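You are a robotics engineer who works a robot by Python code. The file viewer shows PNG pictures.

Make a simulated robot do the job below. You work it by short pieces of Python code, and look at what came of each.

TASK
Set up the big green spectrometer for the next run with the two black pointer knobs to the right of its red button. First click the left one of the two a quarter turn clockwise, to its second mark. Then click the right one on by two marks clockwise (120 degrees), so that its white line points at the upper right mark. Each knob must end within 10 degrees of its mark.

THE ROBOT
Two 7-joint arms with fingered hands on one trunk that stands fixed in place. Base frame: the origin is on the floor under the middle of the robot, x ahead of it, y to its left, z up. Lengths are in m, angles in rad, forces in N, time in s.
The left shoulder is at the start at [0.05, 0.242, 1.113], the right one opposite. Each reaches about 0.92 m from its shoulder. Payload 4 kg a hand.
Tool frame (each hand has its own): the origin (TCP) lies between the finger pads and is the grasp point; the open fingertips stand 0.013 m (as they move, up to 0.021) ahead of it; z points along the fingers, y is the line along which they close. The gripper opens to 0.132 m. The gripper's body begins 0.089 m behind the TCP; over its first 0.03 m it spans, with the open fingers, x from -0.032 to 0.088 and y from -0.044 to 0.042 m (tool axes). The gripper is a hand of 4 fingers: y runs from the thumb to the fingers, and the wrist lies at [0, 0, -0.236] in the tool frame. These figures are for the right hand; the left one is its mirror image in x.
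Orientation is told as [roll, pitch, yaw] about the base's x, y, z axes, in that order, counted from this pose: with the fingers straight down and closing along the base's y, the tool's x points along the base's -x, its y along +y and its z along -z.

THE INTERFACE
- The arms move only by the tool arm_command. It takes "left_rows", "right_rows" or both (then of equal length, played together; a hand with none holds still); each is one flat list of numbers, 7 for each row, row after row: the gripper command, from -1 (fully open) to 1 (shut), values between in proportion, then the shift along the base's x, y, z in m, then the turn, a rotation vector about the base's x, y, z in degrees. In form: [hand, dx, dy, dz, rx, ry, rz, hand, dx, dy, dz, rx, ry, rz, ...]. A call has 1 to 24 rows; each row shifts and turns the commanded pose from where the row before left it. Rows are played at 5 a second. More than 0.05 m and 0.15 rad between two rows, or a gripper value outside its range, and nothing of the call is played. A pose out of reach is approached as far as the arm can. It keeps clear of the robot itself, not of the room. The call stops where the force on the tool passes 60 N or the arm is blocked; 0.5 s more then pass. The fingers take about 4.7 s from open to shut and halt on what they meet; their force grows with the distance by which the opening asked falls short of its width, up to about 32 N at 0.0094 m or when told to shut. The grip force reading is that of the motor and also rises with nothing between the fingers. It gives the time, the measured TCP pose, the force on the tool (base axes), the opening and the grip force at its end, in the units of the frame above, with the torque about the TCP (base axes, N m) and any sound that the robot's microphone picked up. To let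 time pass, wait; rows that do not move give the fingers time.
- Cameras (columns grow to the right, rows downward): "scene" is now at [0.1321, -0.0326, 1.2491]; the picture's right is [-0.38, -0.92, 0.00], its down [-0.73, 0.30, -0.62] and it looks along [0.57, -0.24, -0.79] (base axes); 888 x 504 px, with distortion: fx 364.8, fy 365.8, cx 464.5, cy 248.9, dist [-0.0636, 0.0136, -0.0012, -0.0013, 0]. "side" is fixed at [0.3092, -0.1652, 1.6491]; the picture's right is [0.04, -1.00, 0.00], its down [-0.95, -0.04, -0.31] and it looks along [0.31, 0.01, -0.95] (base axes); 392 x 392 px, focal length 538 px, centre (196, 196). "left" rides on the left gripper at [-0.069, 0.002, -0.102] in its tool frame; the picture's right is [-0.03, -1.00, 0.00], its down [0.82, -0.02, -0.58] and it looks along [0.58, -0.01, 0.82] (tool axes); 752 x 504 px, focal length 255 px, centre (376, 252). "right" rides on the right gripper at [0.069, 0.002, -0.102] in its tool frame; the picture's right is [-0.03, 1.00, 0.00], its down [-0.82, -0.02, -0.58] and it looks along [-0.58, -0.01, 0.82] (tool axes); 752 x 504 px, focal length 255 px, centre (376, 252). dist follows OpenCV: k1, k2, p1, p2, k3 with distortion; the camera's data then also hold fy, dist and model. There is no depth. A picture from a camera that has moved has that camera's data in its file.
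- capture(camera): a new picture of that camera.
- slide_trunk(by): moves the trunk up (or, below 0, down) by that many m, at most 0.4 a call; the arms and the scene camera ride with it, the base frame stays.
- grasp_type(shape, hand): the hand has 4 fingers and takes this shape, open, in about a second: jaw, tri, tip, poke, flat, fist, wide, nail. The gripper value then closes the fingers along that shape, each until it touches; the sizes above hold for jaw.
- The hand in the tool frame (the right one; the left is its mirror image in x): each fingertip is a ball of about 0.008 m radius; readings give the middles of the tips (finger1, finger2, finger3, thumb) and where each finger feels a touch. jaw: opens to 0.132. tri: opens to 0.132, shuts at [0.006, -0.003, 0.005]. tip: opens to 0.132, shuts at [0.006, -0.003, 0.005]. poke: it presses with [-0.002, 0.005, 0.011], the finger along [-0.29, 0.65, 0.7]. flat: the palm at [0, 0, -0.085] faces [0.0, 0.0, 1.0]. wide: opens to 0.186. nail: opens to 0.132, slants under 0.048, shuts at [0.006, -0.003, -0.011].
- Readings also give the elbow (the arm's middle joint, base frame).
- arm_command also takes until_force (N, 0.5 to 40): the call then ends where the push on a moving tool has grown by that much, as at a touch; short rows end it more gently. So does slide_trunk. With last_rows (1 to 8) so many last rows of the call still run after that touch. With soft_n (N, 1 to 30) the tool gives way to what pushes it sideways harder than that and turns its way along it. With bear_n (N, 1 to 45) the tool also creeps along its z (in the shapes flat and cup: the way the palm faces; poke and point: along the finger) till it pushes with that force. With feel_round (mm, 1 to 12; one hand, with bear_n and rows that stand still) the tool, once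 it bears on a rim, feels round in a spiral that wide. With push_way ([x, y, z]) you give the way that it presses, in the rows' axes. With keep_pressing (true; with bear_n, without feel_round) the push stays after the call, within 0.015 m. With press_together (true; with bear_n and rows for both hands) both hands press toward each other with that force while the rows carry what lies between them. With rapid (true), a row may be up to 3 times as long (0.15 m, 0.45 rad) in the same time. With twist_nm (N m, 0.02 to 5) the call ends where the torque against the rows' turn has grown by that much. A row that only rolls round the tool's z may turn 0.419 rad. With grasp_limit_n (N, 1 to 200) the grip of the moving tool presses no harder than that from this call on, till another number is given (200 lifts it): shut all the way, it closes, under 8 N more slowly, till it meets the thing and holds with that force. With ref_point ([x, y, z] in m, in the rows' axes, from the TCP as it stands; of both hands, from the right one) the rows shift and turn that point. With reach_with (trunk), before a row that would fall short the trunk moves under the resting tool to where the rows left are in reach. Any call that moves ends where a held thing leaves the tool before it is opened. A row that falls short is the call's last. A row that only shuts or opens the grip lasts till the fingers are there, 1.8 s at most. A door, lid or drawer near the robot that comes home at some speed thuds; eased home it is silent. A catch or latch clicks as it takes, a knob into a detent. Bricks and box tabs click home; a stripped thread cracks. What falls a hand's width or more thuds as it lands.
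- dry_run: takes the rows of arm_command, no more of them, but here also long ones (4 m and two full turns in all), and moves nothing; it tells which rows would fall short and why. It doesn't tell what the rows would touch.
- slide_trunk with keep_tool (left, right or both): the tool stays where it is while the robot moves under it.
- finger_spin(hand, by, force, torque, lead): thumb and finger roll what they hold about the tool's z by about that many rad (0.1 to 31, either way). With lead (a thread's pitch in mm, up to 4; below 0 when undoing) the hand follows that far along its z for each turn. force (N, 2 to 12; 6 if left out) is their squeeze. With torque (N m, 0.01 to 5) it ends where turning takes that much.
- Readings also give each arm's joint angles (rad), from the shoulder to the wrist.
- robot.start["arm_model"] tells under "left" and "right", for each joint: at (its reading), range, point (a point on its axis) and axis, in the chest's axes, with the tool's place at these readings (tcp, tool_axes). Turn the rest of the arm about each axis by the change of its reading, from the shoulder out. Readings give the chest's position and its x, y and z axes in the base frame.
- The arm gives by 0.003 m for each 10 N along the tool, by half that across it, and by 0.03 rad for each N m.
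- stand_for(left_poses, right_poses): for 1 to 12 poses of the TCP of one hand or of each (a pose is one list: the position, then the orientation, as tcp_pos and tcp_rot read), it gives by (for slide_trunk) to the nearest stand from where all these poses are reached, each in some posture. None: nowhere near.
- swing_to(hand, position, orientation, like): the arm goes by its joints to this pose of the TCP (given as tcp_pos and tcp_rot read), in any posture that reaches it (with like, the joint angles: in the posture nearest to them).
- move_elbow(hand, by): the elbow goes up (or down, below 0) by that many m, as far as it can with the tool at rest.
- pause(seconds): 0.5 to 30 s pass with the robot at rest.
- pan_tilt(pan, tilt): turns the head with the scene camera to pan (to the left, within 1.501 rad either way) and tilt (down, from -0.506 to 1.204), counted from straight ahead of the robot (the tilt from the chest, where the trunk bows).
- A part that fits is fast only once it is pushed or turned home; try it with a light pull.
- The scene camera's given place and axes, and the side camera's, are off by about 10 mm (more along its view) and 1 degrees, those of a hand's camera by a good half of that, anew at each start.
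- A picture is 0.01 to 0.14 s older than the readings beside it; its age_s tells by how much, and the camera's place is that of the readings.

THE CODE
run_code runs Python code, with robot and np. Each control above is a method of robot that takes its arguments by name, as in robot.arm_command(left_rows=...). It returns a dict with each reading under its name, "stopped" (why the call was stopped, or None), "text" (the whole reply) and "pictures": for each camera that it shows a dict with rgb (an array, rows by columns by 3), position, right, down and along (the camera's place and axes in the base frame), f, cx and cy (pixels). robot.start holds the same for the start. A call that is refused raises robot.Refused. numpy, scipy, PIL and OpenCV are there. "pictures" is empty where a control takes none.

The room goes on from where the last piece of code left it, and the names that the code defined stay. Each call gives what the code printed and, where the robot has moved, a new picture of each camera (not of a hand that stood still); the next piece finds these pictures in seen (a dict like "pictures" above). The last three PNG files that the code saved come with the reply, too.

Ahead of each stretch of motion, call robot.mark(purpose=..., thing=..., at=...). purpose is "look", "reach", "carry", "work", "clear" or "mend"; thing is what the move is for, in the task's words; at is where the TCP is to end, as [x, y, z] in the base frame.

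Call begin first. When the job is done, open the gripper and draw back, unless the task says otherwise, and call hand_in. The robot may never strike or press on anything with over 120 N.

Request:
begin()

```text
The code runs in /workdir/runs/start0.
t: 0.0
left_tcp_pos: [0.5428, 0.0089, 1.1011]
left_tcp_rot: [-0.001, 0.0, 0.002]
left_ft_force: [0.4, -0.6, 0.7]
left_ft_torque: [-0.01, 0.02, -0.01]
left_gripper_width: 0.1318
left_grasp_force: 0.0
left_shape: jaw
left_fingertips: [[-0.0185, 0.0743, 0.0053], [0.0184, 0.0742, 0.005], [0.0176, -0.0743, 0.0049], [-0.018, -0.0742, 0.005]]
left_joint angles: [2.011, 0.176, -1.388, 1.237, -1.335, 1.89, -0.442]
left_elbow: [0.3846, 0.2774, 1.2307]
right_tcp_pos: [0.3661, -0.4689, 1.0093]
right_tcp_rot: [0.001, 0.001, 0.0]
right_ft_force: [0.2, 0.8, -0.2]
right_ft_torque: [0.0, 0.0, -0.03]
right_gripper_width: 0.1318
right_grasp_force: 0.0
right_shape: jaw
right_fingertips: [[0.0182, 0.0741, 0.0047], [-0.0176, 0.0738, 0.005], [-0.0179, -0.0743, 0.0057], [0.0181, -0.0741, 0.0055]]
right_joint angles: [0.887, 1.484, -0.307, 2.033, -1.412, 2.012, 2.115]
right_elbow: [0.098, -0.5942, 1.1065]
trunk travel left (down, up): [-0.34, 0.415]
chest position: [0.0313, -0.0006, 1.1129]
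chest axes: [[0.9929, 0.0, -0.1187], [0.0, 1.0, 0.0001], [0.1187, -0.0001, 0.9929]]
head pan, tilt: [-0.394, 0.906]
at 0 s; pictures: scene, right, left, side
```

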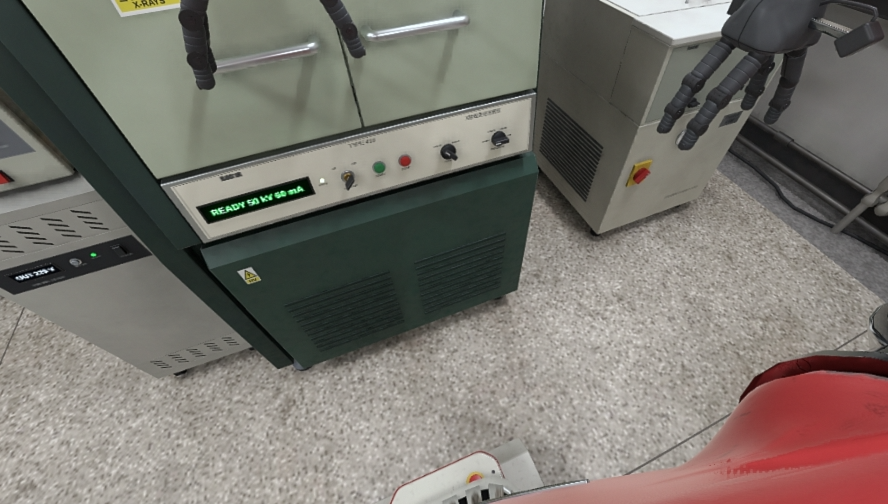

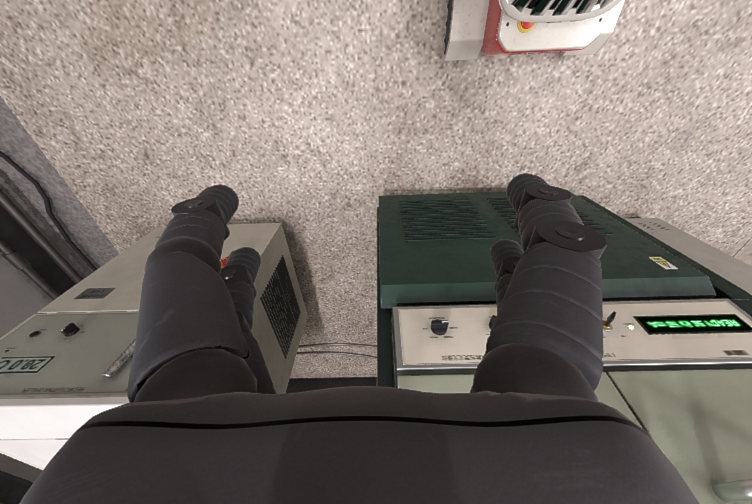

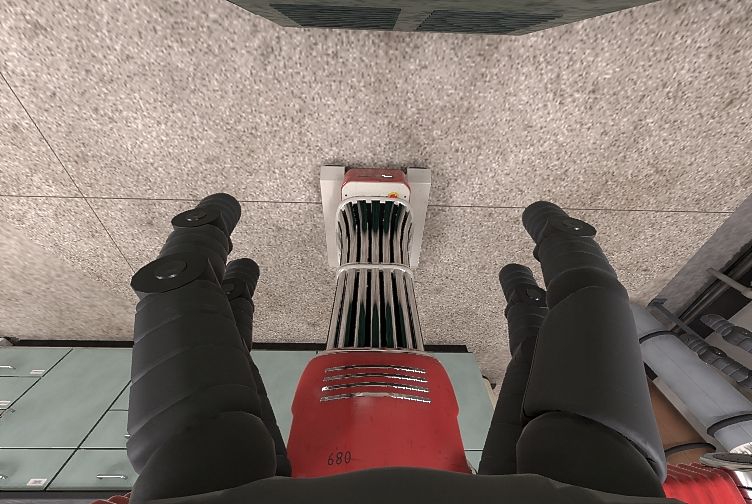

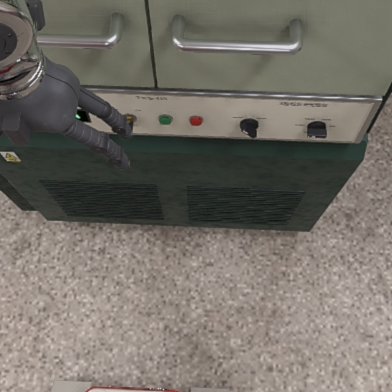

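```python
import numpy as np, cv2
from PIL import Image
S=robot.start
print(S.keys())
for k,p in S['pictures'].items():
    print(k,{a:(b if a!='rgb' else b.shape) for a,b in p.items()})
print(S['arm_model'])
def crop(p,box,sc,name):
    im=Image.fromarray(p['rgb']).crop(box)
    im=im.resize((im.width*sc,im.height*sc),Image.BICUBIC); im.save(name)
P=S['pictures']
crop(P['scene'],(380,95,545,185),7,'a.png')
crop(P['side'],(180,85,390,155),6,'b.png')
crop(P['right'],(385,295,515,375),8,'c.png')
```

```text
dict_keys(['stopped', 'text', 't', 'left_tcp_pos', 'left_tcp_rot', 'left_ft_force', 'left_ft_torque', 'left_gripper_width', 'left_grasp_force', 'left_shape', 'left_fingertips', 'left_joint angles', 'left_elbow', 'right_tcp_pos', 'right_tcp_rot', 'right_ft_force', 'right_ft_torque', 'right_gripper_width', 'right_grasp_force', 'right_shape', 'right_fingertips', 'right_joint angles', 'right_elbow', 'trunk travel left (down, up)', 'chest position', 'chest axes', 'head pan, tilt', 'pictures', 'arm_model'])
scene {'position': array([ 0.1321, -0.0326,  1.2491]), 'right': array([-3.840e-01, -9.233e-01,  3.000e-04]), 'down': array([-0.7272,  0.3023, -0.6163]), 'along': array([ 0.569 , -0.2369, -0.7875]), 'f': 364.8, 'cx': 464.5, 'cy': 248.9, 'fy': 365.8, 'dist': array([-0.0636,  0.0136, -0.0012, -0.0013,  0.    ]), 'model': 'radial', 'age_s': 0.03, 'rgb': (504, 888, 3)}
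right {'position': array([ 0.2982, -0.4664,  1.1114]), 'right': array([ 2.450e-02,  9.997e-01, -5.000e-04]), 'down': array([ 0.8175, -0.0197,  0.5756]), 'along': array([ 0.5754, -0.0145, -0.8177]), 'f': 255.0, 'cx': 376.0, 'cy': 252.0, 'age_s': 0.044, 'rgb': (504, 752, 3)}
left {'position': array([0.6131, 0.0107, 1.2034]), 'right': array([ 0.0241, -0.9997,  0.001 ]), 'down': array([-0.8154, -0.0191,  0.5786]), 'along': array([-0.5784, -0.0147, -0.8156]), 'f': 255.0, 'cx': 376.0, 'cy': 252.0, 'age_s': 0.037, 'rgb': (504, 752, 3)}
side {'position': array([ 0.3092, -0.1652,  1.6491]), 'right': array([ 0.0408, -0.9992,  0.    ]), 'down': array([-0.9484, -0.0388, -0.3146]), 'along': array([ 0.3144,  0.0129, -0.9492]), 'f': 538.5, 'cx': 196.0, 'cy': 196.0, 'age_s': 0.091, 'rgb': (392, 392, 3)}
{'left': {'at': [2.01097, 0.17663, -1.38841, 1.23761, -1.33588, 1.89089, -0.44227], 'range': [[-1.15192, 2.96706], [-0.40143, 2.56563], [-2.56563, 2.56563], [0.03491, 2.51327], [-2.86234, 2.86234], [-2.00713, 2.00713], [-3.00197, 3.00197]], 'point': [[0.0189, 0.1705, 0.0014], [0.0189, 0.2425, 0.0014], [0.1133, 0.2611, 0.046], [0.3361, 0.2747, 0.1573], [0.3994, 0.2001, 0.205], [0.4806, 0.0098, 0.2854], [0.4871, 0.0097, 0.2308]], 'axis': [[0.0, -1.0, 0.0001], [-0.4268, 0.0001, 0.9043], [-0.8903, -0.1757, -0.4202], [0.4486, -0.1787, -0.8757], [-0.3656, 0.8574, -0.3622], [0.8976, 0.4278, 0.1066], [-0.1188, 0.0018, 0.9929]], 'slides': [False, False, False, False, False, False, False], 'tcp': [0.5087, 0.0093, 0.0507], 'tool_axes': [[-0.9929, 0.0002, -0.1188], [0.0005, 1.0, -0.0018], [0.1188, -0.0018, -0.9929]]}, 'right': {'at': [0.88715, 1.4837, -0.30788, 2.03383, -1.41215, 2.01202, 2.11482], 'range': [[-1.15192, 2.96706], [-0.40143, 2.56563], [-2.56563, 2.56563], [0.03491, 2.51327], [-2.86234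, 2.86234], [-2.00713, 2.00713], [-3.00197, 3.00197]], 'point': [[0.0189, -0.1704, 0.0014], [0.0189, -0.2423, 0.0014], [0.026, -0.348, -0.0044], [0.0685, -0.5938, -0.001], [0.1568, -0.572, 0.0589], [0.316, -0.468, 0.1733], [0.3226, -0.468, 0.1186]], 'axis': [[0.0, -1.0, 0.0001], [-0.631, 0.0, -0.7758], [0.0674, -0.9962, -0.0548], [-0.5452, -0.0828, 0.8342], [0.7175, 0.4685, 0.5155], [-0.5142, 0.8555, -0.0618], [0.1185, -0.0005, -0.993]], 'slides': [False, False, False, False, False, False, False], 'tcp': [0.344, -0.4681, -0.0614], 'tool_axes': [[-0.993, -0.0004, -0.1185], [-0.0003, 1.0, -0.0006], [0.1185, -0.0005, -0.993]]}}
at 0 s; pictures: a.png, b.png, c.png
```

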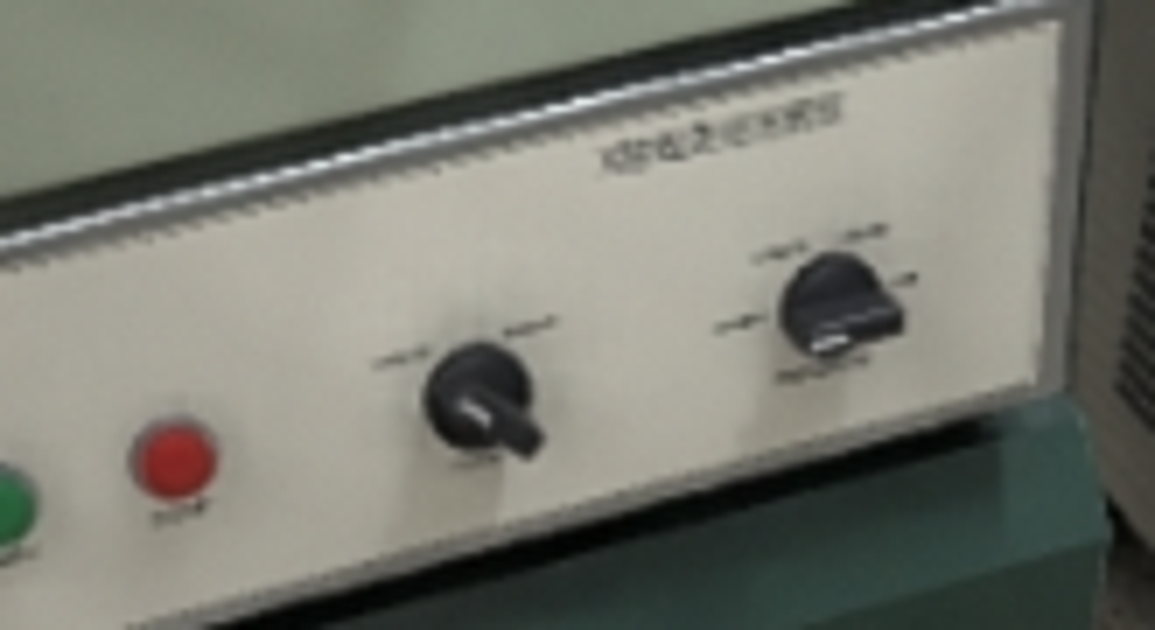

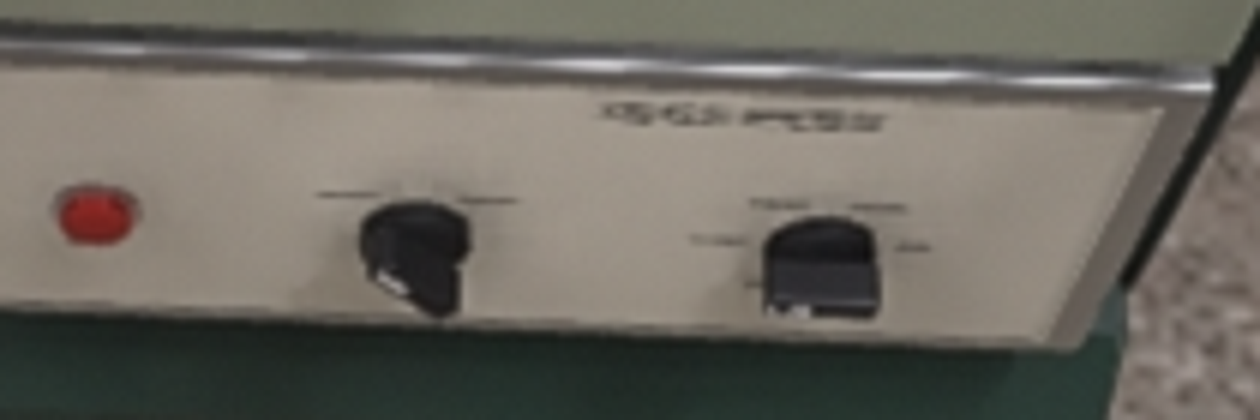

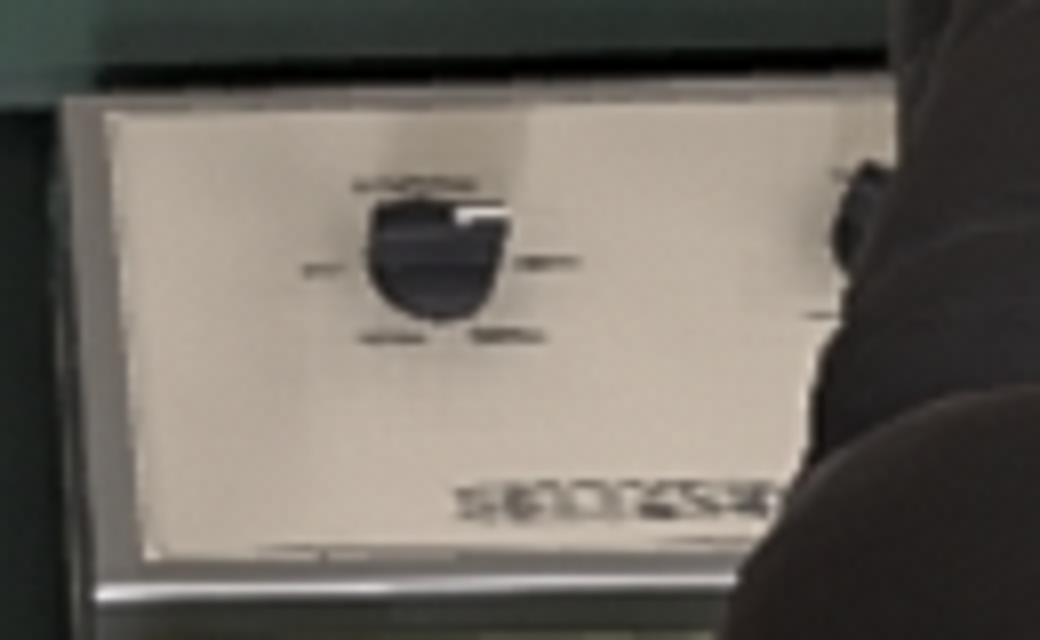

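```python
def ray(p,u,v):
    fy=p.get('fy',p['f'])
    if 'dist' in p:
        K=np.array([[p['f'],0,p['cx']],[0,fy,p['cy']],[0,0,1]])
        x,y=cv2.undistortPoints(np.array([[[u,v]]],float),K,np.array(p['dist'],float))[0,0]
    else: x,y=(u-p['cx'])/p['f'],(v-p['cy'])/fy
    d=p['along']+x*p['right']+y*p['down']
    return np.array(p['position']),d/np.linalg.norm(d)
def proj(p,X):
    d=np.array(X)-p['position']; c=np.array([d@p['right'],d@p['down'],d@p['along']])
    fy=p.get('fy',p['f'])
    K=np.array([[p['f'],0,p['cx']],[0,fy,p['cy']],[0,0,1]])
    return cv2.projectPoints(c[None],np.zeros(3),np.zeros(3),K,np.array(p.get('dist',np.zeros(5)),float))[0][0,0]
def tri(rs):
    A=np.zeros((3,3));b=np.zeros(3)
    for o,d in rs:
        M=np.eye(3)-np.outer(d,d);A+=M;b+=M@o
    X=np.linalg.solve(A,b)
    return X,[round(float(np.linalg.norm(np.cross(X-o,d))),4) for o,d in rs]
sc=lambda x,y:(380+x/7,95+y/7)
sd=lambda x,y:(180+x/6,85+y/6)
rt=lambda x,y:(385+x/8,295+y/8)
pts={'TR':dict(scene=sc(1060,18),side=sd(1165,108),right=rt(145,560)),
'BR':dict(scene=sc(1035,382),side=sd(1043,338),right=rt(105,113)),
'Rwhite':dict(scene=sc(830,343),side=sd(788,311),right=rt(482,213)),
'Rm-90':dict(scene=sc(740,323),side=sd(718,241),right=rt(548,263)),
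'Rm-30':dict(scene=sc(780,253),side=sd(780,204),right=rt(508,335)),
'Rm30':dict(scene=sc(865,234),side=sd(879,208),right=rt(393,338)),
'Rm90':dict(scene=sc(905,280),side=sd(913,247),right=rt(323,270)),
'Lwhite':dict(scene=sc(476,411),side=sd(393,284)),
'Lm-45':dict(scene=sc(402,357),side=sd(347,194)),
'Lm45':dict(scene=sc(530,326),side=sd(490,201)),
'red':dict(scene=sc(178,462),side=sd(96,220)),
}
for n,o in pts.items():
    print(n,*[np.round(a,4) for a in tri([ray(P[c],*uv) for c,uv in o.items()])])
    if len(o)==3:
        print('    sc-rt',*[np.round(a,4) for a in tri([ray(P[c],*o[c]) for c in ('scene','right')])], 'sc-sd',*[np.round(a,4) for a in tri([ray(P[c],*o[c]) for c in ('scene','side')])])
crop(P['scene'],(140,0,560,290),3,'a.png')
crop(P['side'],(0,0,392,250),3,'b.png')
crop(P['right'],(370,180,752,504),3,'c.png')
```

```text
TR [ 0.7404 -0.4351  0.8509] [0.0036 0.0089 0.0084]
    sc-rt [ 0.7254 -0.4287  0.8566] [0.0007 0.0007] sc-sd [ 0.7544 -0.4473  0.8384] [0.0005 0.0005]
BR [ 0.7252 -0.4357  0.7295] [0.0042 0.0087 0.0079]
    sc-rt [ 0.7104 -0.4296  0.7381] [0.0001 0.0001] sc-sd [ 0.7398 -0.4481  0.7128] [0.0014 0.0014]
Rwhite [ 0.7061 -0.3466  0.7818] [0.004  0.0088 0.0078]
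    sc-rt [ 0.693  -0.3431  0.7879] [0.0003 0.0003] sc-sd [ 0.7208 -0.3565  0.7663] [0.0016 0.0016]
Rm-90 [ 0.7285 -0.3268  0.7797] [0.0042 0.0091 0.0081]
    sc-rt [ 0.7146 -0.3236  0.786 ] [0.0004 0.0004] sc-sd [ 0.7444 -0.3367  0.7635] [0.0016 0.0016]
Rm-30 [ 0.7319 -0.341   0.7987] [0.004  0.0092 0.0083]
    sc-rt [ 0.7177 -0.3373  0.8046] [0.0006 0.0006] sc-sd [ 0.7476 -0.3512  0.7833] [0.0013 0.0013]
Rm30 [ 0.7318 -0.3695  0.7986] [0.0044 0.0092 0.0083]
    sc-rt [ 0.7169 -0.3651  0.8051] [0.0002 0.0002] sc-sd [ 0.7477 -0.3808  0.7827] [0.0015 0.0015]
Rm90 [ 0.7292 -0.3838  0.7799] [0.0043 0.009  0.0081]
    sc-rt [ 0.7145 -0.3792  0.7869] [0.0002 0.0002] sc-sd [ 0.7445 -0.3952  0.7641] [0.0016 0.0016]
Lwhite [ 0.7207 -0.2383  0.7749] [0.002 0.002]
Lm-45 [ 0.7466 -0.2241  0.7807] [0.0024 0.0024]
Lm45 [ 0.7465 -0.2662  0.7802] [0.0018 0.0018]
red [ 0.741  -0.1502  0.7682] [0.003 0.003]
at 0 s; pictures: a.png, b.png, c.png
```

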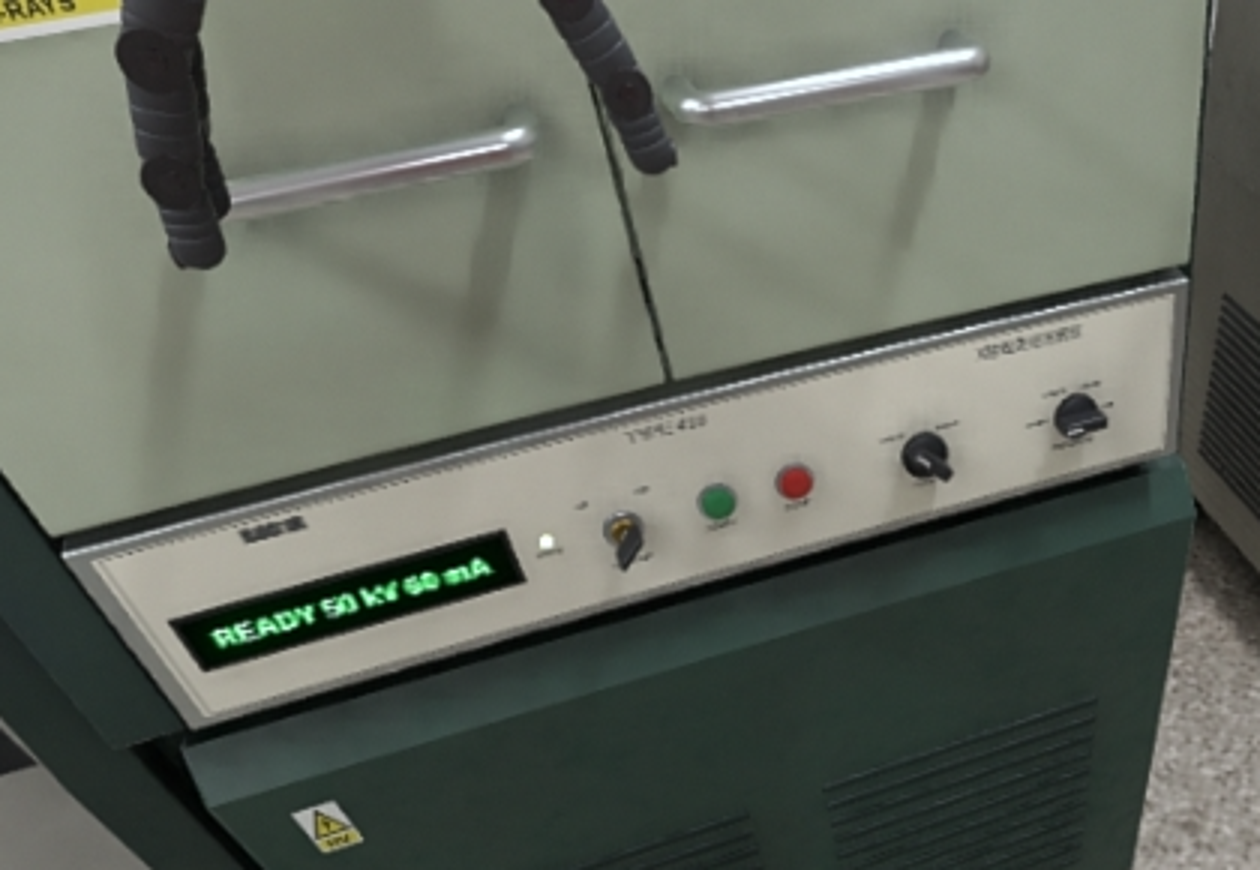

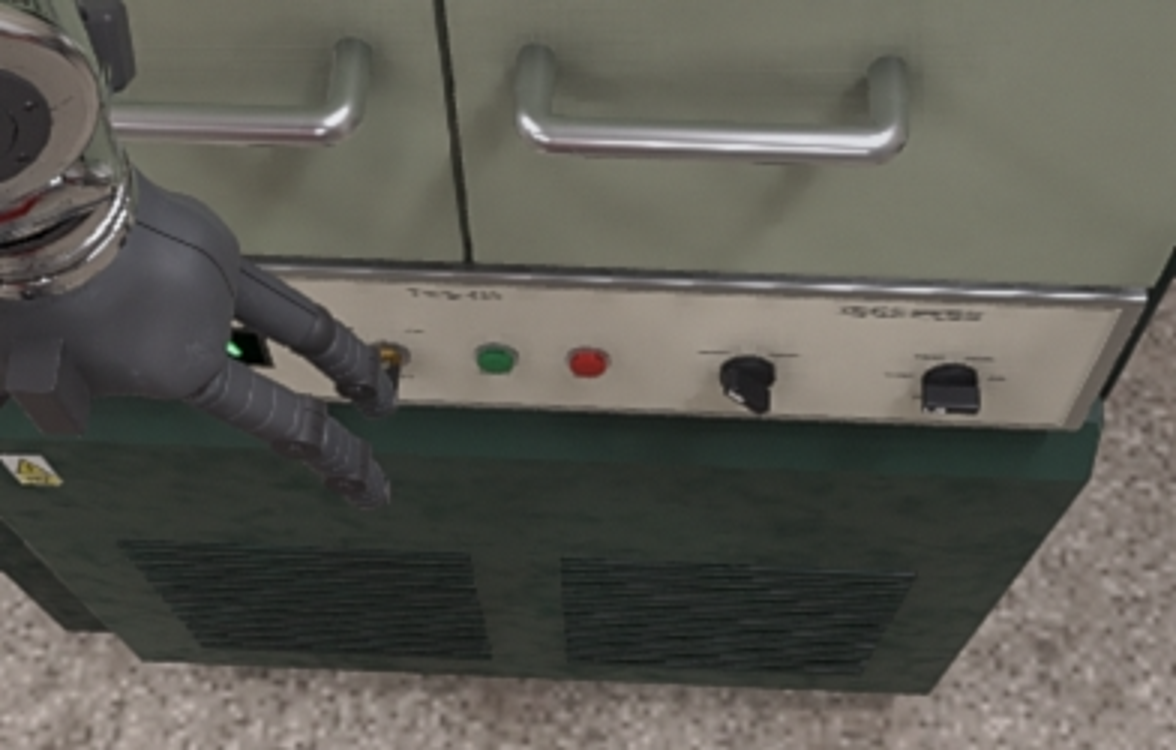

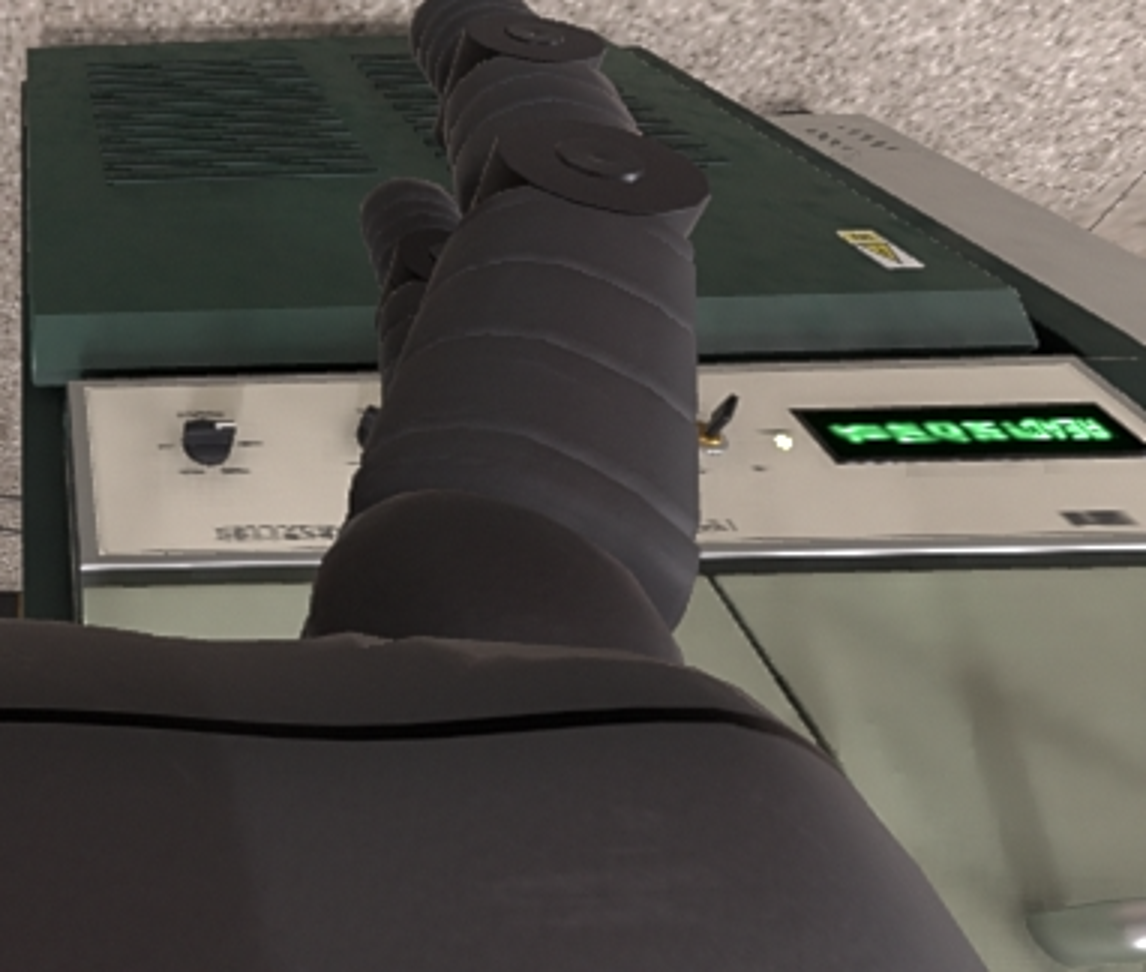

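```python
from scipy.spatial.transform import Rotation as Ro
from scipy.optimize import least_squares
s2=lambda x,y:(140+x/3,y/3); d2=lambda x,y:(x/3,y/3); r2=lambda x,y:(370+x/3,180+y/3)
pts.update({'led':dict(scene=s2(546,541),right=r2(783,441)),
'dBR':dict(scene=s2(527,582),right=r2(790,408)),'dTR':dict(scene=s2(505,530),right=r2(836,463)),'dBL':dict(scene=s2(204,672),right=r2(1112,402)),
'green':dict(scene=s2(717,503),side=d2(496,361)),
'gap':dict(scene=s2(669,382),side=d2(468,262),right=r2(705,574)),
'warn':dict(scene=s2(327,827),side=d2(30,470),right=r2(880,249)),
'ledgeR':dict(scene=s2(1192,517),side=d2(1088,480),right=r2(33,316)),
})
def adj(p,x):
    q=dict(p);R=Ro.from_rotvec(x[3:]).as_matrix()
    q['position']=p['position']+x[:3]
    for k in('right','down','along'):q[k]=R@p[k]
    return q
cams=['scene','side','right'];names=list(pts)
X0=np.array([tri([ray(P[c],*uv) for c,uv in pts[n].items()])[0] for n in names])
def res(x):
    r=[];C={}
    for i,c in enumerate(cams):
        k=.55 if c=='right' else 1
        C[c]=adj(P[c],x[6*i:6*i+6]); r+=list(x[6*i:6*i+3]/(.007*k))+list(x[6*i+3:6*i+6]/(.011*k))
    X=x[18:].reshape(-1,3)
    for n,Xi in zip(names,X):
        for c,uv in pts[n].items(): r+=list((proj(C[c],Xi)-uv)/.5)
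    return np.array(r)
so=least_squares(res,np.r_[np.zeros(18),X0.ravel()])
print(so.cost,np.round(so.x[:18].reshape(3,6),4))
XB=dict(zip(names,so.x[18:].reshape(-1,3)))
for n in names:print(n,np.round(XB[n],4))
pl=np.array([XB[n] for n in ['TR','BR','Rm-90','Rm-30','Rm30','Rm90','Lm-45','Lm45','dBR','dTR','dBL']])
u,s,vt=np.linalg.svd(pl-pl.mean(0));print(vt[2],s)
AM=S['arm_model']['right']
def fk(q,chest=None):
    cp,ca=chest or (np.array(S['chest position']),np.array(S['chest axes']).T)
    R=np.eye(3);t=np.zeros(3);js=[]
    for i in range(7):
        p=np.array(AM['point'][i]);a=np.array(AM['axis'][i]);a/=np.linalg.norm(a)
        js.append(cp+ca@(R@p+t))
        Ri=Ro.from_rotvec(a*(q[i]-AM['at'][i])).as_matrix()
        t=R@(p-Ri@p)+t;R=R@Ri
    return cp+ca@(R@np.array(AM['tcp'])+t),ca@R@np.array(AM['tool_axes']).T,js
print(fk(AM['at'])[:2])
```

```text
6.398304565251264 [[-0.0044  0.0067  0.0014  0.0046 -0.0054  0.0055]
 [ 0.0026  0.0015 -0.0084  0.003   0.0048  0.0123]
 [ 0.0005 -0.0025  0.0021  0.0004 -0.0006 -0.0054]]
TR [ 0.7468 -0.4313  0.8458]
BR [ 0.7332 -0.4321  0.7209]
Rwhite [ 0.7132 -0.342   0.7748]
Rm-90 [ 0.7355 -0.3219  0.773 ]
Rm-30 [ 0.7388 -0.3362  0.7923]
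Rm30 [ 0.7389 -0.365   0.7921]
Rm90 [ 0.7365 -0.3796  0.7729]
Lwhite [ 0.7118 -0.2257  0.784 ]
Lm-45 [ 0.7365 -0.2115  0.7905]
Lm45 [ 0.737  -0.2528  0.7896]
red [ 0.7301 -0.1388  0.7788]
led [0.731  0.0287 0.7832]
dBR [0.7254 0.0492 0.7599]
dTR [0.7317 0.0496 0.7997]
dBL [0.7144 0.2466 0.7687]
green [ 0.7299 -0.0842  0.7791]
gap [ 0.7469 -0.0734  0.8643]
warn [0.7168 0.2497 0.5991]
ledgeR [ 0.729  -0.4694  0.6447]
[-0.9921366  -0.02934818  0.12167027] [0.7242988  0.09633938 0.006414  ]
(array([ 0.36556942, -0.46869386,  1.01105633]), array([[-1.00001565e+00, -3.69090000e-04, -2.10450000e-04],
       [-3.88150000e-04,  1.00000006e+00, -4.00700000e-04],
       [ 2.10410000e-04, -4.60130000e-04, -1.00001570e+00]]))
at 0 s; pictures: none, as the robot has not moved
```

```python
def frame(z):
    z=np.array(z,float);z/=np.linalg.norm(z)
    r=np.cross(z,[0,0,1.]);r/=np.linalg.norm(r);u=np.cross(r,z);return z,u,r
Z,U,Rr=frame([0.992,0.02,-0.12])
def Rtool(phi):
    a=np.radians(phi);x=np.cos(a)*U+np.sin(a)*Rr
    return np.c_[x,np.cross(Z,x),Z]
R0=np.diag([-1.,1,-1])
def rot_of(rpy): return Ro.from_euler('xyz',rpy).as_matrix()@R0
def rpy_of(R): return Ro.from_matrix(R@R0.T).as_euler('xyz')
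KL=np.array([0.715,-0.232,0.777]);KR=np.array([0.717,-0.351,0.777])
rng=np.array(AM['range'])
def ik(p,R,q0):
    def f(q):
        pp,RR,_=fk(q);return np.r_[(pp-p)*10,Ro.from_matrix(RR@R.T).as_rotvec()*3,(q-q0)*.03]
    s=least_squares(f,np.clip(q0,rng[:,0]+1e-3,rng[:,1]-1e-3),bounds=(rng[:,0],rng[:,1]));return s.x,np.linalg.norm(s.fun[:6])
def track(q,p0,Ra,p1,Rb,n=15,rv=None):
    rv=Ro.from_matrix(Rb@Ra.T).as_rotvec() if rv is None else rv
    e=0
    for t in np.linspace(0,1,n+1)[1:]:
        q,ee=ik(p0+(p1-p0)*t,Ro.from_rotvec(rv*t).as_matrix()@Ra,q);e=max(e,ee)
    return q,e
p0=np.array(S['right_tcp_pos']);Rs=rot_of(S['right_tcp_rot'])
def row(g,pa,Ra,pb,Rb): return [g,*(pb-pa),*np.degrees(Ro.from_matrix(Rb@Ra.T).as_rotvec())]
for a,b in((135,90),(-45,-90)):
    seq=[(p0,Rs),(KL-.09*Z,Rtool(a)),(KL,Rtool(a)),(KL,Rtool(a+90)),(KL-.04*Z,Rtool(a+90)),(KR-.04*Z,Rtool(b)),(KR,Rtool(b)),(KR,Rtool(b+120)),(KR-.12*Z,Rtool(b+120))]
    q=np.array(AM['at']);rows=[]
    for (pa,Ra),(pb,Rb) in zip(seq,seq[1:]):
        q,e=track(q,pa,Ra,pb,Rb);print(a,np.round(q,2),round(e,3),np.round(fk(q)[2][3],2))
        rows+=row(-1,pa,Ra,pb,Rb)
    print(np.round(rows[:7],2))
    try:
        print(robot.dry_run(right_rows=[float(x) for x in rows])['text'])
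    except Exception as e: print(e)
```

```text
135 [ 1.9   0.41 -2.46  1.93 -2.86  1.36  3.  ] 1.281 [ 0.38 -0.37  1.16]
135 [ 1.83  0.32 -2.48  1.57 -2.86  1.11  3.  ] 1.274 [ 0.39 -0.34  1.14]
135 [ 0.38 -0.3   0.33  1.55 -2.59  0.42  1.43] 1.361 [ 0.17 -0.15  0.79]
135 [ 0.27 -0.34  0.32  1.71 -2.59  0.47  1.44] 0.0 [ 0.13 -0.13  0.78]
135 [ 0.22  0.33 -0.01  1.65 -2.86  0.29  0.06] 0.0 [ 0.12 -0.36  0.78]
135 [ 0.34  0.33 -0.06  1.49 -2.85  0.25  0.05] 0.0 [ 0.15 -0.36  0.79]
135 [ 0.44 -0.13  0.49  1.49 -2.31  0.57  1.01] 0.0 [ 0.19 -0.21  0.79]
135 [ 0.16 -0.21  0.53  1.91 -2.3   0.72  1.09] 0.0 [ 0.09 -0.18  0.76]
[ -1.     0.26   0.24  -0.22 -31.78 -78.96  37.59]
right hand would fall short: row 1, 2, 3, 4, 5, 6, 7 (row 1: joint 5 at its end (1 is at the shoulder); short by 0.148 m and 0.576 rad; another posture of the arm reaches the last pose; with reach_with the robot looks for a place from which the rows are in reach)
right fingertips at the last pose, as now bent (base frame): [[0.604, -0.279, 0.814], [0.608, -0.297, 0.845], [0.602, -0.426, 0.771], [0.597, -0.408, 0.74]]
-45 [-1.15  2.42  0.55  2.11 -0.2  -1.19  3.  ] 0.964 [ 0.32 -0.47  1.17]
-45 [-1.15  2.57  0.59  1.84 -0.02 -1.    3.  ] 1.137 [ 0.35 -0.42  1.18]
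-45 [-1.15  2.57  0.42  1.83  2.81  1.03  1.83] 2.154 [ 0.35 -0.42  1.17]
-45 [-1.15  2.57  0.39  1.92  2.8   1.15  1.83] 0.878 [ 0.35 -0.43  1.17]
-45 [-1.15  2.57  0.16  1.78  2.66  1.17 -0.26] 0.724 [ 0.35 -0.43  1.17]
-45 [-1.15  2.57  0.2   1.69  2.67  1.04 -0.26] 0.584 [ 0.35 -0.43  1.17]
-45 [-1.15  2.57  0.2   1.69  2.67  1.04  1.84] 0.585 [ 0.35 -0.43  1.17]
-45 [-1.15  2.57  0.05  1.98  2.63  1.42  1.83] 0.553 [ 0.34 -0.43  1.17]
[  -1.      0.26    0.24   -0.22   93.81  -37.76 -105.11]
right hand would fall short: row 1, 2, 3, 4, 5, 6, 7, 8 (row 1: joint 7 at its end (1 is at the shoulder); short by 0.195 m and 1.187 rad; another posture of the arm reaches the last pose; with reach_with the robot looks for a place from which the rows are in reach)
right fingertips at the last pose, as now bent (base frame): [[0.602, -0.426, 0.771], [0.598, -0.408, 0.74], [0.604, -0.279, 0.814], [0.608, -0.297, 0.845]]
at 0 s; pictures: scene, side
```

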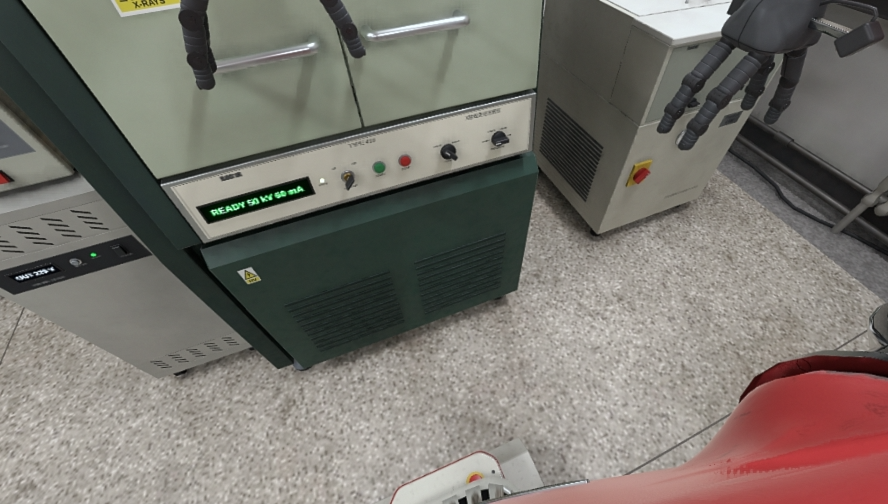

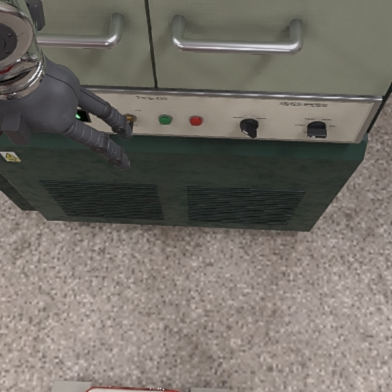

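```python
qs=np.array(AM['at'])
def ik2(p,R,q0,q2):
    def f(q):
        pp,RR,_=fk(q);return np.r_[(pp-p)*10,Ro.from_matrix(RR@R.T).as_rotvec()*3,(q[1]-q2)*1,(q-q0)*.001]
    s=least_squares(f,q0);return s.x,np.linalg.norm(s.fun[:6])
for q2 in (0.2,0.5,0.8,1.1,1.4):
    print('q2',q2)
    for nm,p,ph in(('preL',KL-.09*Z,135),('L',KL,135),('R',KR,90)):
        q,e=ik2(p,Rtool(ph),np.array([.5,q2,-.5,1.6,-0.5,-.7,0]),q2)
        q[6]=(q[6]+np.pi)%(2*np.pi)-np.pi
        print('  ',nm,np.round(q,2),round(e,3),np.round(fk(q)[2][3],2))
```

```text
q2 0.2
   preL [ 0.1   0.2  -0.18  1.88 -0.33 -0.43 -1.84] 0.0 [ 0.08 -0.31  0.76]
   L [ 0.35  0.2  -0.24  1.55 -0.4  -0.36 -1.71] 0.0 [ 0.16 -0.31  0.78]
   R [ 0.34  0.2   0.09  1.49  0.59 -0.31  2.73] 0.0 [ 0.16 -0.32  0.78]
q2 0.5
   preL [ 0.21  0.5  -0.47  1.88 -0.65 -0.6  -1.22] 0.0 [ 0.11 -0.4   0.8 ]
   L [ 0.51  0.5  -0.67  1.55 -0.7  -0.56 -1.01] 0.0 [ 0.19 -0.4   0.83]
   R [ 0.37  0.5  -0.27  1.49 -0.27 -0.25 -2.32] 0.0 [ 0.16 -0.41  0.82]
q2 0.8
   preL [ 0.55  0.8  -1.02  1.88 -0.73 -0.88 -0.72] 0.0 [ 0.18 -0.48  0.88]
   L [ 1.07  0.74 -1.57  1.56 -0.65 -0.91 -0.37] 0.021 [ 0.28 -0.46  0.95]
   R [ 0.6   0.8  -0.83  1.49 -0.8  -0.46 -1.36] 0.0 [ 0.19 -0.48  0.89]
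q2 1.1
   preL [ 0.98  0.9  -1.57  1.9  -0.68 -1.07 -0.43] 0.067 [ 0.23 -0.5   0.95]
   L [ 1.07  0.77 -1.57  1.59 -0.64 -0.9  -0.37] 0.11 [ 0.28 -0.47  0.95]
   R [ 1.07  0.94 -1.57  1.51 -0.8  -0.71 -0.93] 0.052 [ 0.24 -0.51  0.98]
q2 1.4
   preL [ 0.98  0.94 -1.57  1.92 -0.68 -1.04 -0.43] 0.158 [ 0.23 -0.51  0.96]
   L [ 1.08  0.79 -1.57  1.62 -0.64 -0.88 -0.37] 0.198 [ 0.27 -0.47  0.96]
   R [ 1.08  0.97 -1.57  1.54 -0.79 -0.7  -0.93] 0.138 [ 0.24 -0.52  0.98]
at 0 s; pictures: none, as the robot has not moved
```

```python
off=np.array([.006,-.003,.005])
Rp=Rtool(135);pp=KL-.11*Z-Rp@off
qg,e=ik2(pp,Rp,np.array([.55,.8,-1.02,1.88,-.73,-.88,-.72]),.8);print(np.round(qg,2),e,pp,rpy_of(Rp))
for t in np.linspace(0,1,11):
    p,R,js=fk(qs+(qg-qs)*t)
    d=pp-p0;d/=np.linalg.norm(d)
    print(round(t,1),np.round(p,3),np.round(R[:,2],2),round(np.linalg.norm(np.cross(p-p0,d)),3),np.round(js[3],2))
# chiller's near top corner and red switch
print(tri([ray(P['scene'],641,174),ray(P['right'],222,264)]), tri([ray(P['scene'],597,233),ray(P['right'],281,223)]))
```

```text
[ 0.46  0.8  -0.95  1.96 -0.75 -0.9  -0.78] 1.892085537031951e-07 [ 0.60098152 -0.22793351  0.79291382] [-1.40139608 -0.77818973  1.47145871]
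0.0 [ 0.366 -0.469  1.011] [-0. -0. -1.] 0.001 [ 0.1  -0.59  1.1 ]
0.1 [ 0.413 -0.398  0.975] [ 0.1   0.26 -0.96] 0.023 [ 0.12 -0.59  1.08]
0.2 [ 0.452 -0.327  0.956] [ 0.18  0.5  -0.85] 0.057 [ 0.13 -0.58  1.06]
0.3 [ 0.484 -0.263  0.951] [ 0.26  0.7  -0.67] 0.095 [ 0.14 -0.58  1.04]
0.4 [ 0.515 -0.214  0.954] [ 0.35  0.82 -0.46] 0.129 [ 0.15 -0.57  1.01]
0.5 [ 0.546 -0.184  0.957] [ 0.47  0.85 -0.25] 0.152 [ 0.16 -0.56  0.99]
0.6 [ 0.575 -0.171  0.953] [ 0.61  0.79 -0.07] 0.158 [ 0.16 -0.54  0.96]
0.7 [ 0.601 -0.174  0.936] [0.75 0.66 0.03] 0.146 [ 0.16 -0.53  0.94]
0.8 [ 0.617 -0.187  0.902] [0.88 0.47 0.06] 0.115 [ 0.16 -0.51  0.91]
0.9 [ 0.619 -0.207  0.853] [ 0.97  0.25 -0.  ] 0.065 [ 0.16 -0.5   0.89]
1.0 [ 0.601 -0.228  0.793] [ 0.99  0.02 -0.12] 0.0 [ 0.16 -0.48  0.87]
(array([ 0.85275442, -1.04712255,  0.36699956]), [0.0078, 0.0078]) (array([ 0.80666752, -0.88636415,  0.14760273]), [0.0073, 0.0073])
at 0 s; pictures: none, as the robot has not moved
```

```python
L=lambda a:[float(x) for x in a]
robot.mark(purpose="reach",thing="left black pointer knob",at=L(KL-Rp@off))
r=robot.grasp_type(shape="tri",hand="right");print(r['right_fingertips'])
r=robot.swing_to(hand="right",position=L(pp),orientation=L(rpy_of(Rp)),like=L(qg));print(r['text'])
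```

```text
[[0.0182, 0.0741, 0.0047], [-0.0176, 0.0738, 0.005], [-0.0179, -0.0743, 0.0057], [0.0181, -0.0741, 0.0055]]
t: 6.1
left_tcp_pos: [0.543, 0.009, 1.1012]
left_tcp_rot: [-0.001, 0.002, 0.002]
left_ft_force: [0.1, 0.2, 0.0]
left_ft_torque: [0.04, 0.01, -0.01]
left_gripper_width: 0.1318
left_grasp_force: 0.0
left_shape: jaw
left_fingertips: [[-0.0185, 0.0743, 0.0053], [0.0184, 0.0742, 0.005], [0.0176, -0.0743, 0.0049], [-0.018, -0.0742, 0.005]]
left_joint angles: [2.012, 0.176, -1.388, 1.236, -1.335, 1.892, -0.443]
left_elbow: [0.3884, 0.2746, 1.2288]
right_tcp_pos: [0.6022, -0.2288, 0.7916]
right_tcp_rot: [-1.405, -0.778, 1.471]
right_ft_force: [0.2, -1.1, 0.7]
right_ft_torque: [-0.01, -0.03, 0.0]
right_gripper_width: 0.1318
right_grasp_force: 0.1
right_shape: tri
right_fingertips: [[0.0182, 0.0741, 0.0047], [-0.0176, 0.0738, 0.005], [-0.0179, -0.0743, 0.0057], [0.0181, -0.0741, 0.0055]]
right_joint angles: [0.442, 0.792, -0.925, 1.965, -0.752, -0.894, -0.792]
right_elbow: [0.1494, -0.478, 0.8698]
trunk travel left (down, up): [-0.34, 0.415]
chest position: [0.0314, -0.0006, 1.1124]
chest axes: [[0.9929, 0.0, -0.1191], [0.0, 1.0, 0.0001], [0.1191, -0.0001, 0.9929]]
head pan, tilt: [-0.394, 0.906]
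at 6 s; pictures: scene, right, side
```

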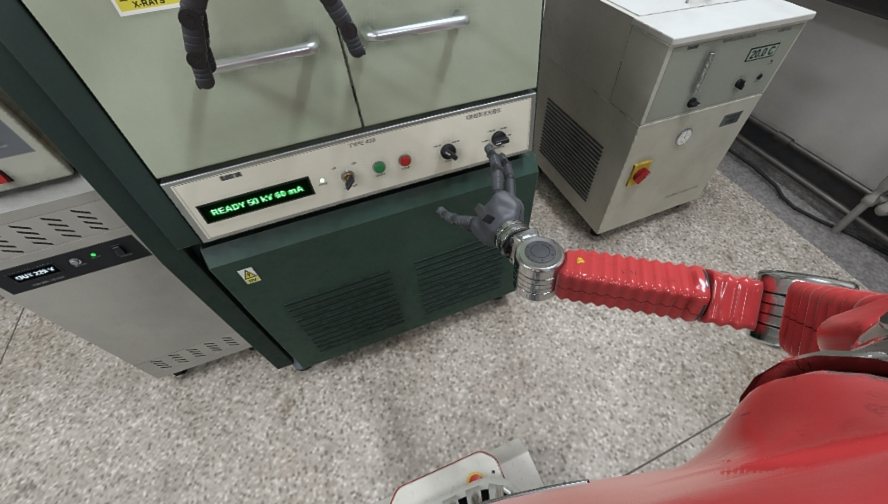

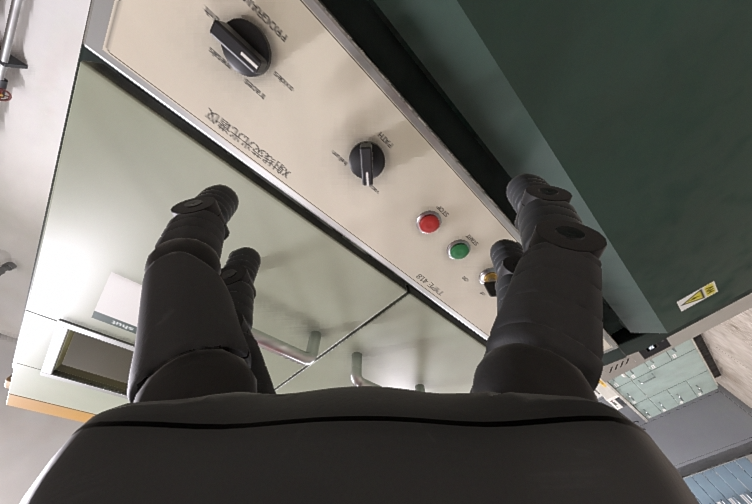

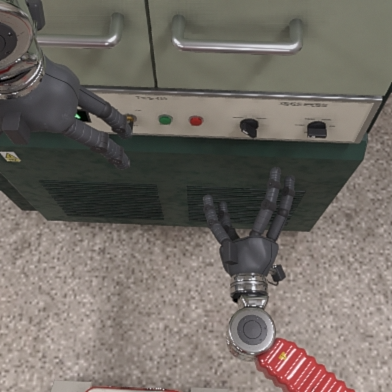

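```python
P1=dict(seen);r1=r
print({a:b for a,b in P1['right'].items() if a!='rgb'})
crop(P1['right'],(320,115,420,215),10,'a.png')
crop(P1['right'],(190,0,310,110),9,'b.png')
crop(P1['right'],(70,0,520,330),3,'c.png')
```

```text
{'position': array([ 0.4967, -0.2789,  0.7545]), 'right': array([-0.0948,  0.7241, -0.6832]), 'down': array([-0.5135,  0.5524,  0.6566]), 'along': array([0.8528, 0.413 , 0.3194]), 'f': 255.0, 'cx': 376.0, 'cy': 252.0, 'age_s': 0.017}
at 6 s; pictures: a.png, b.png, c.png
```

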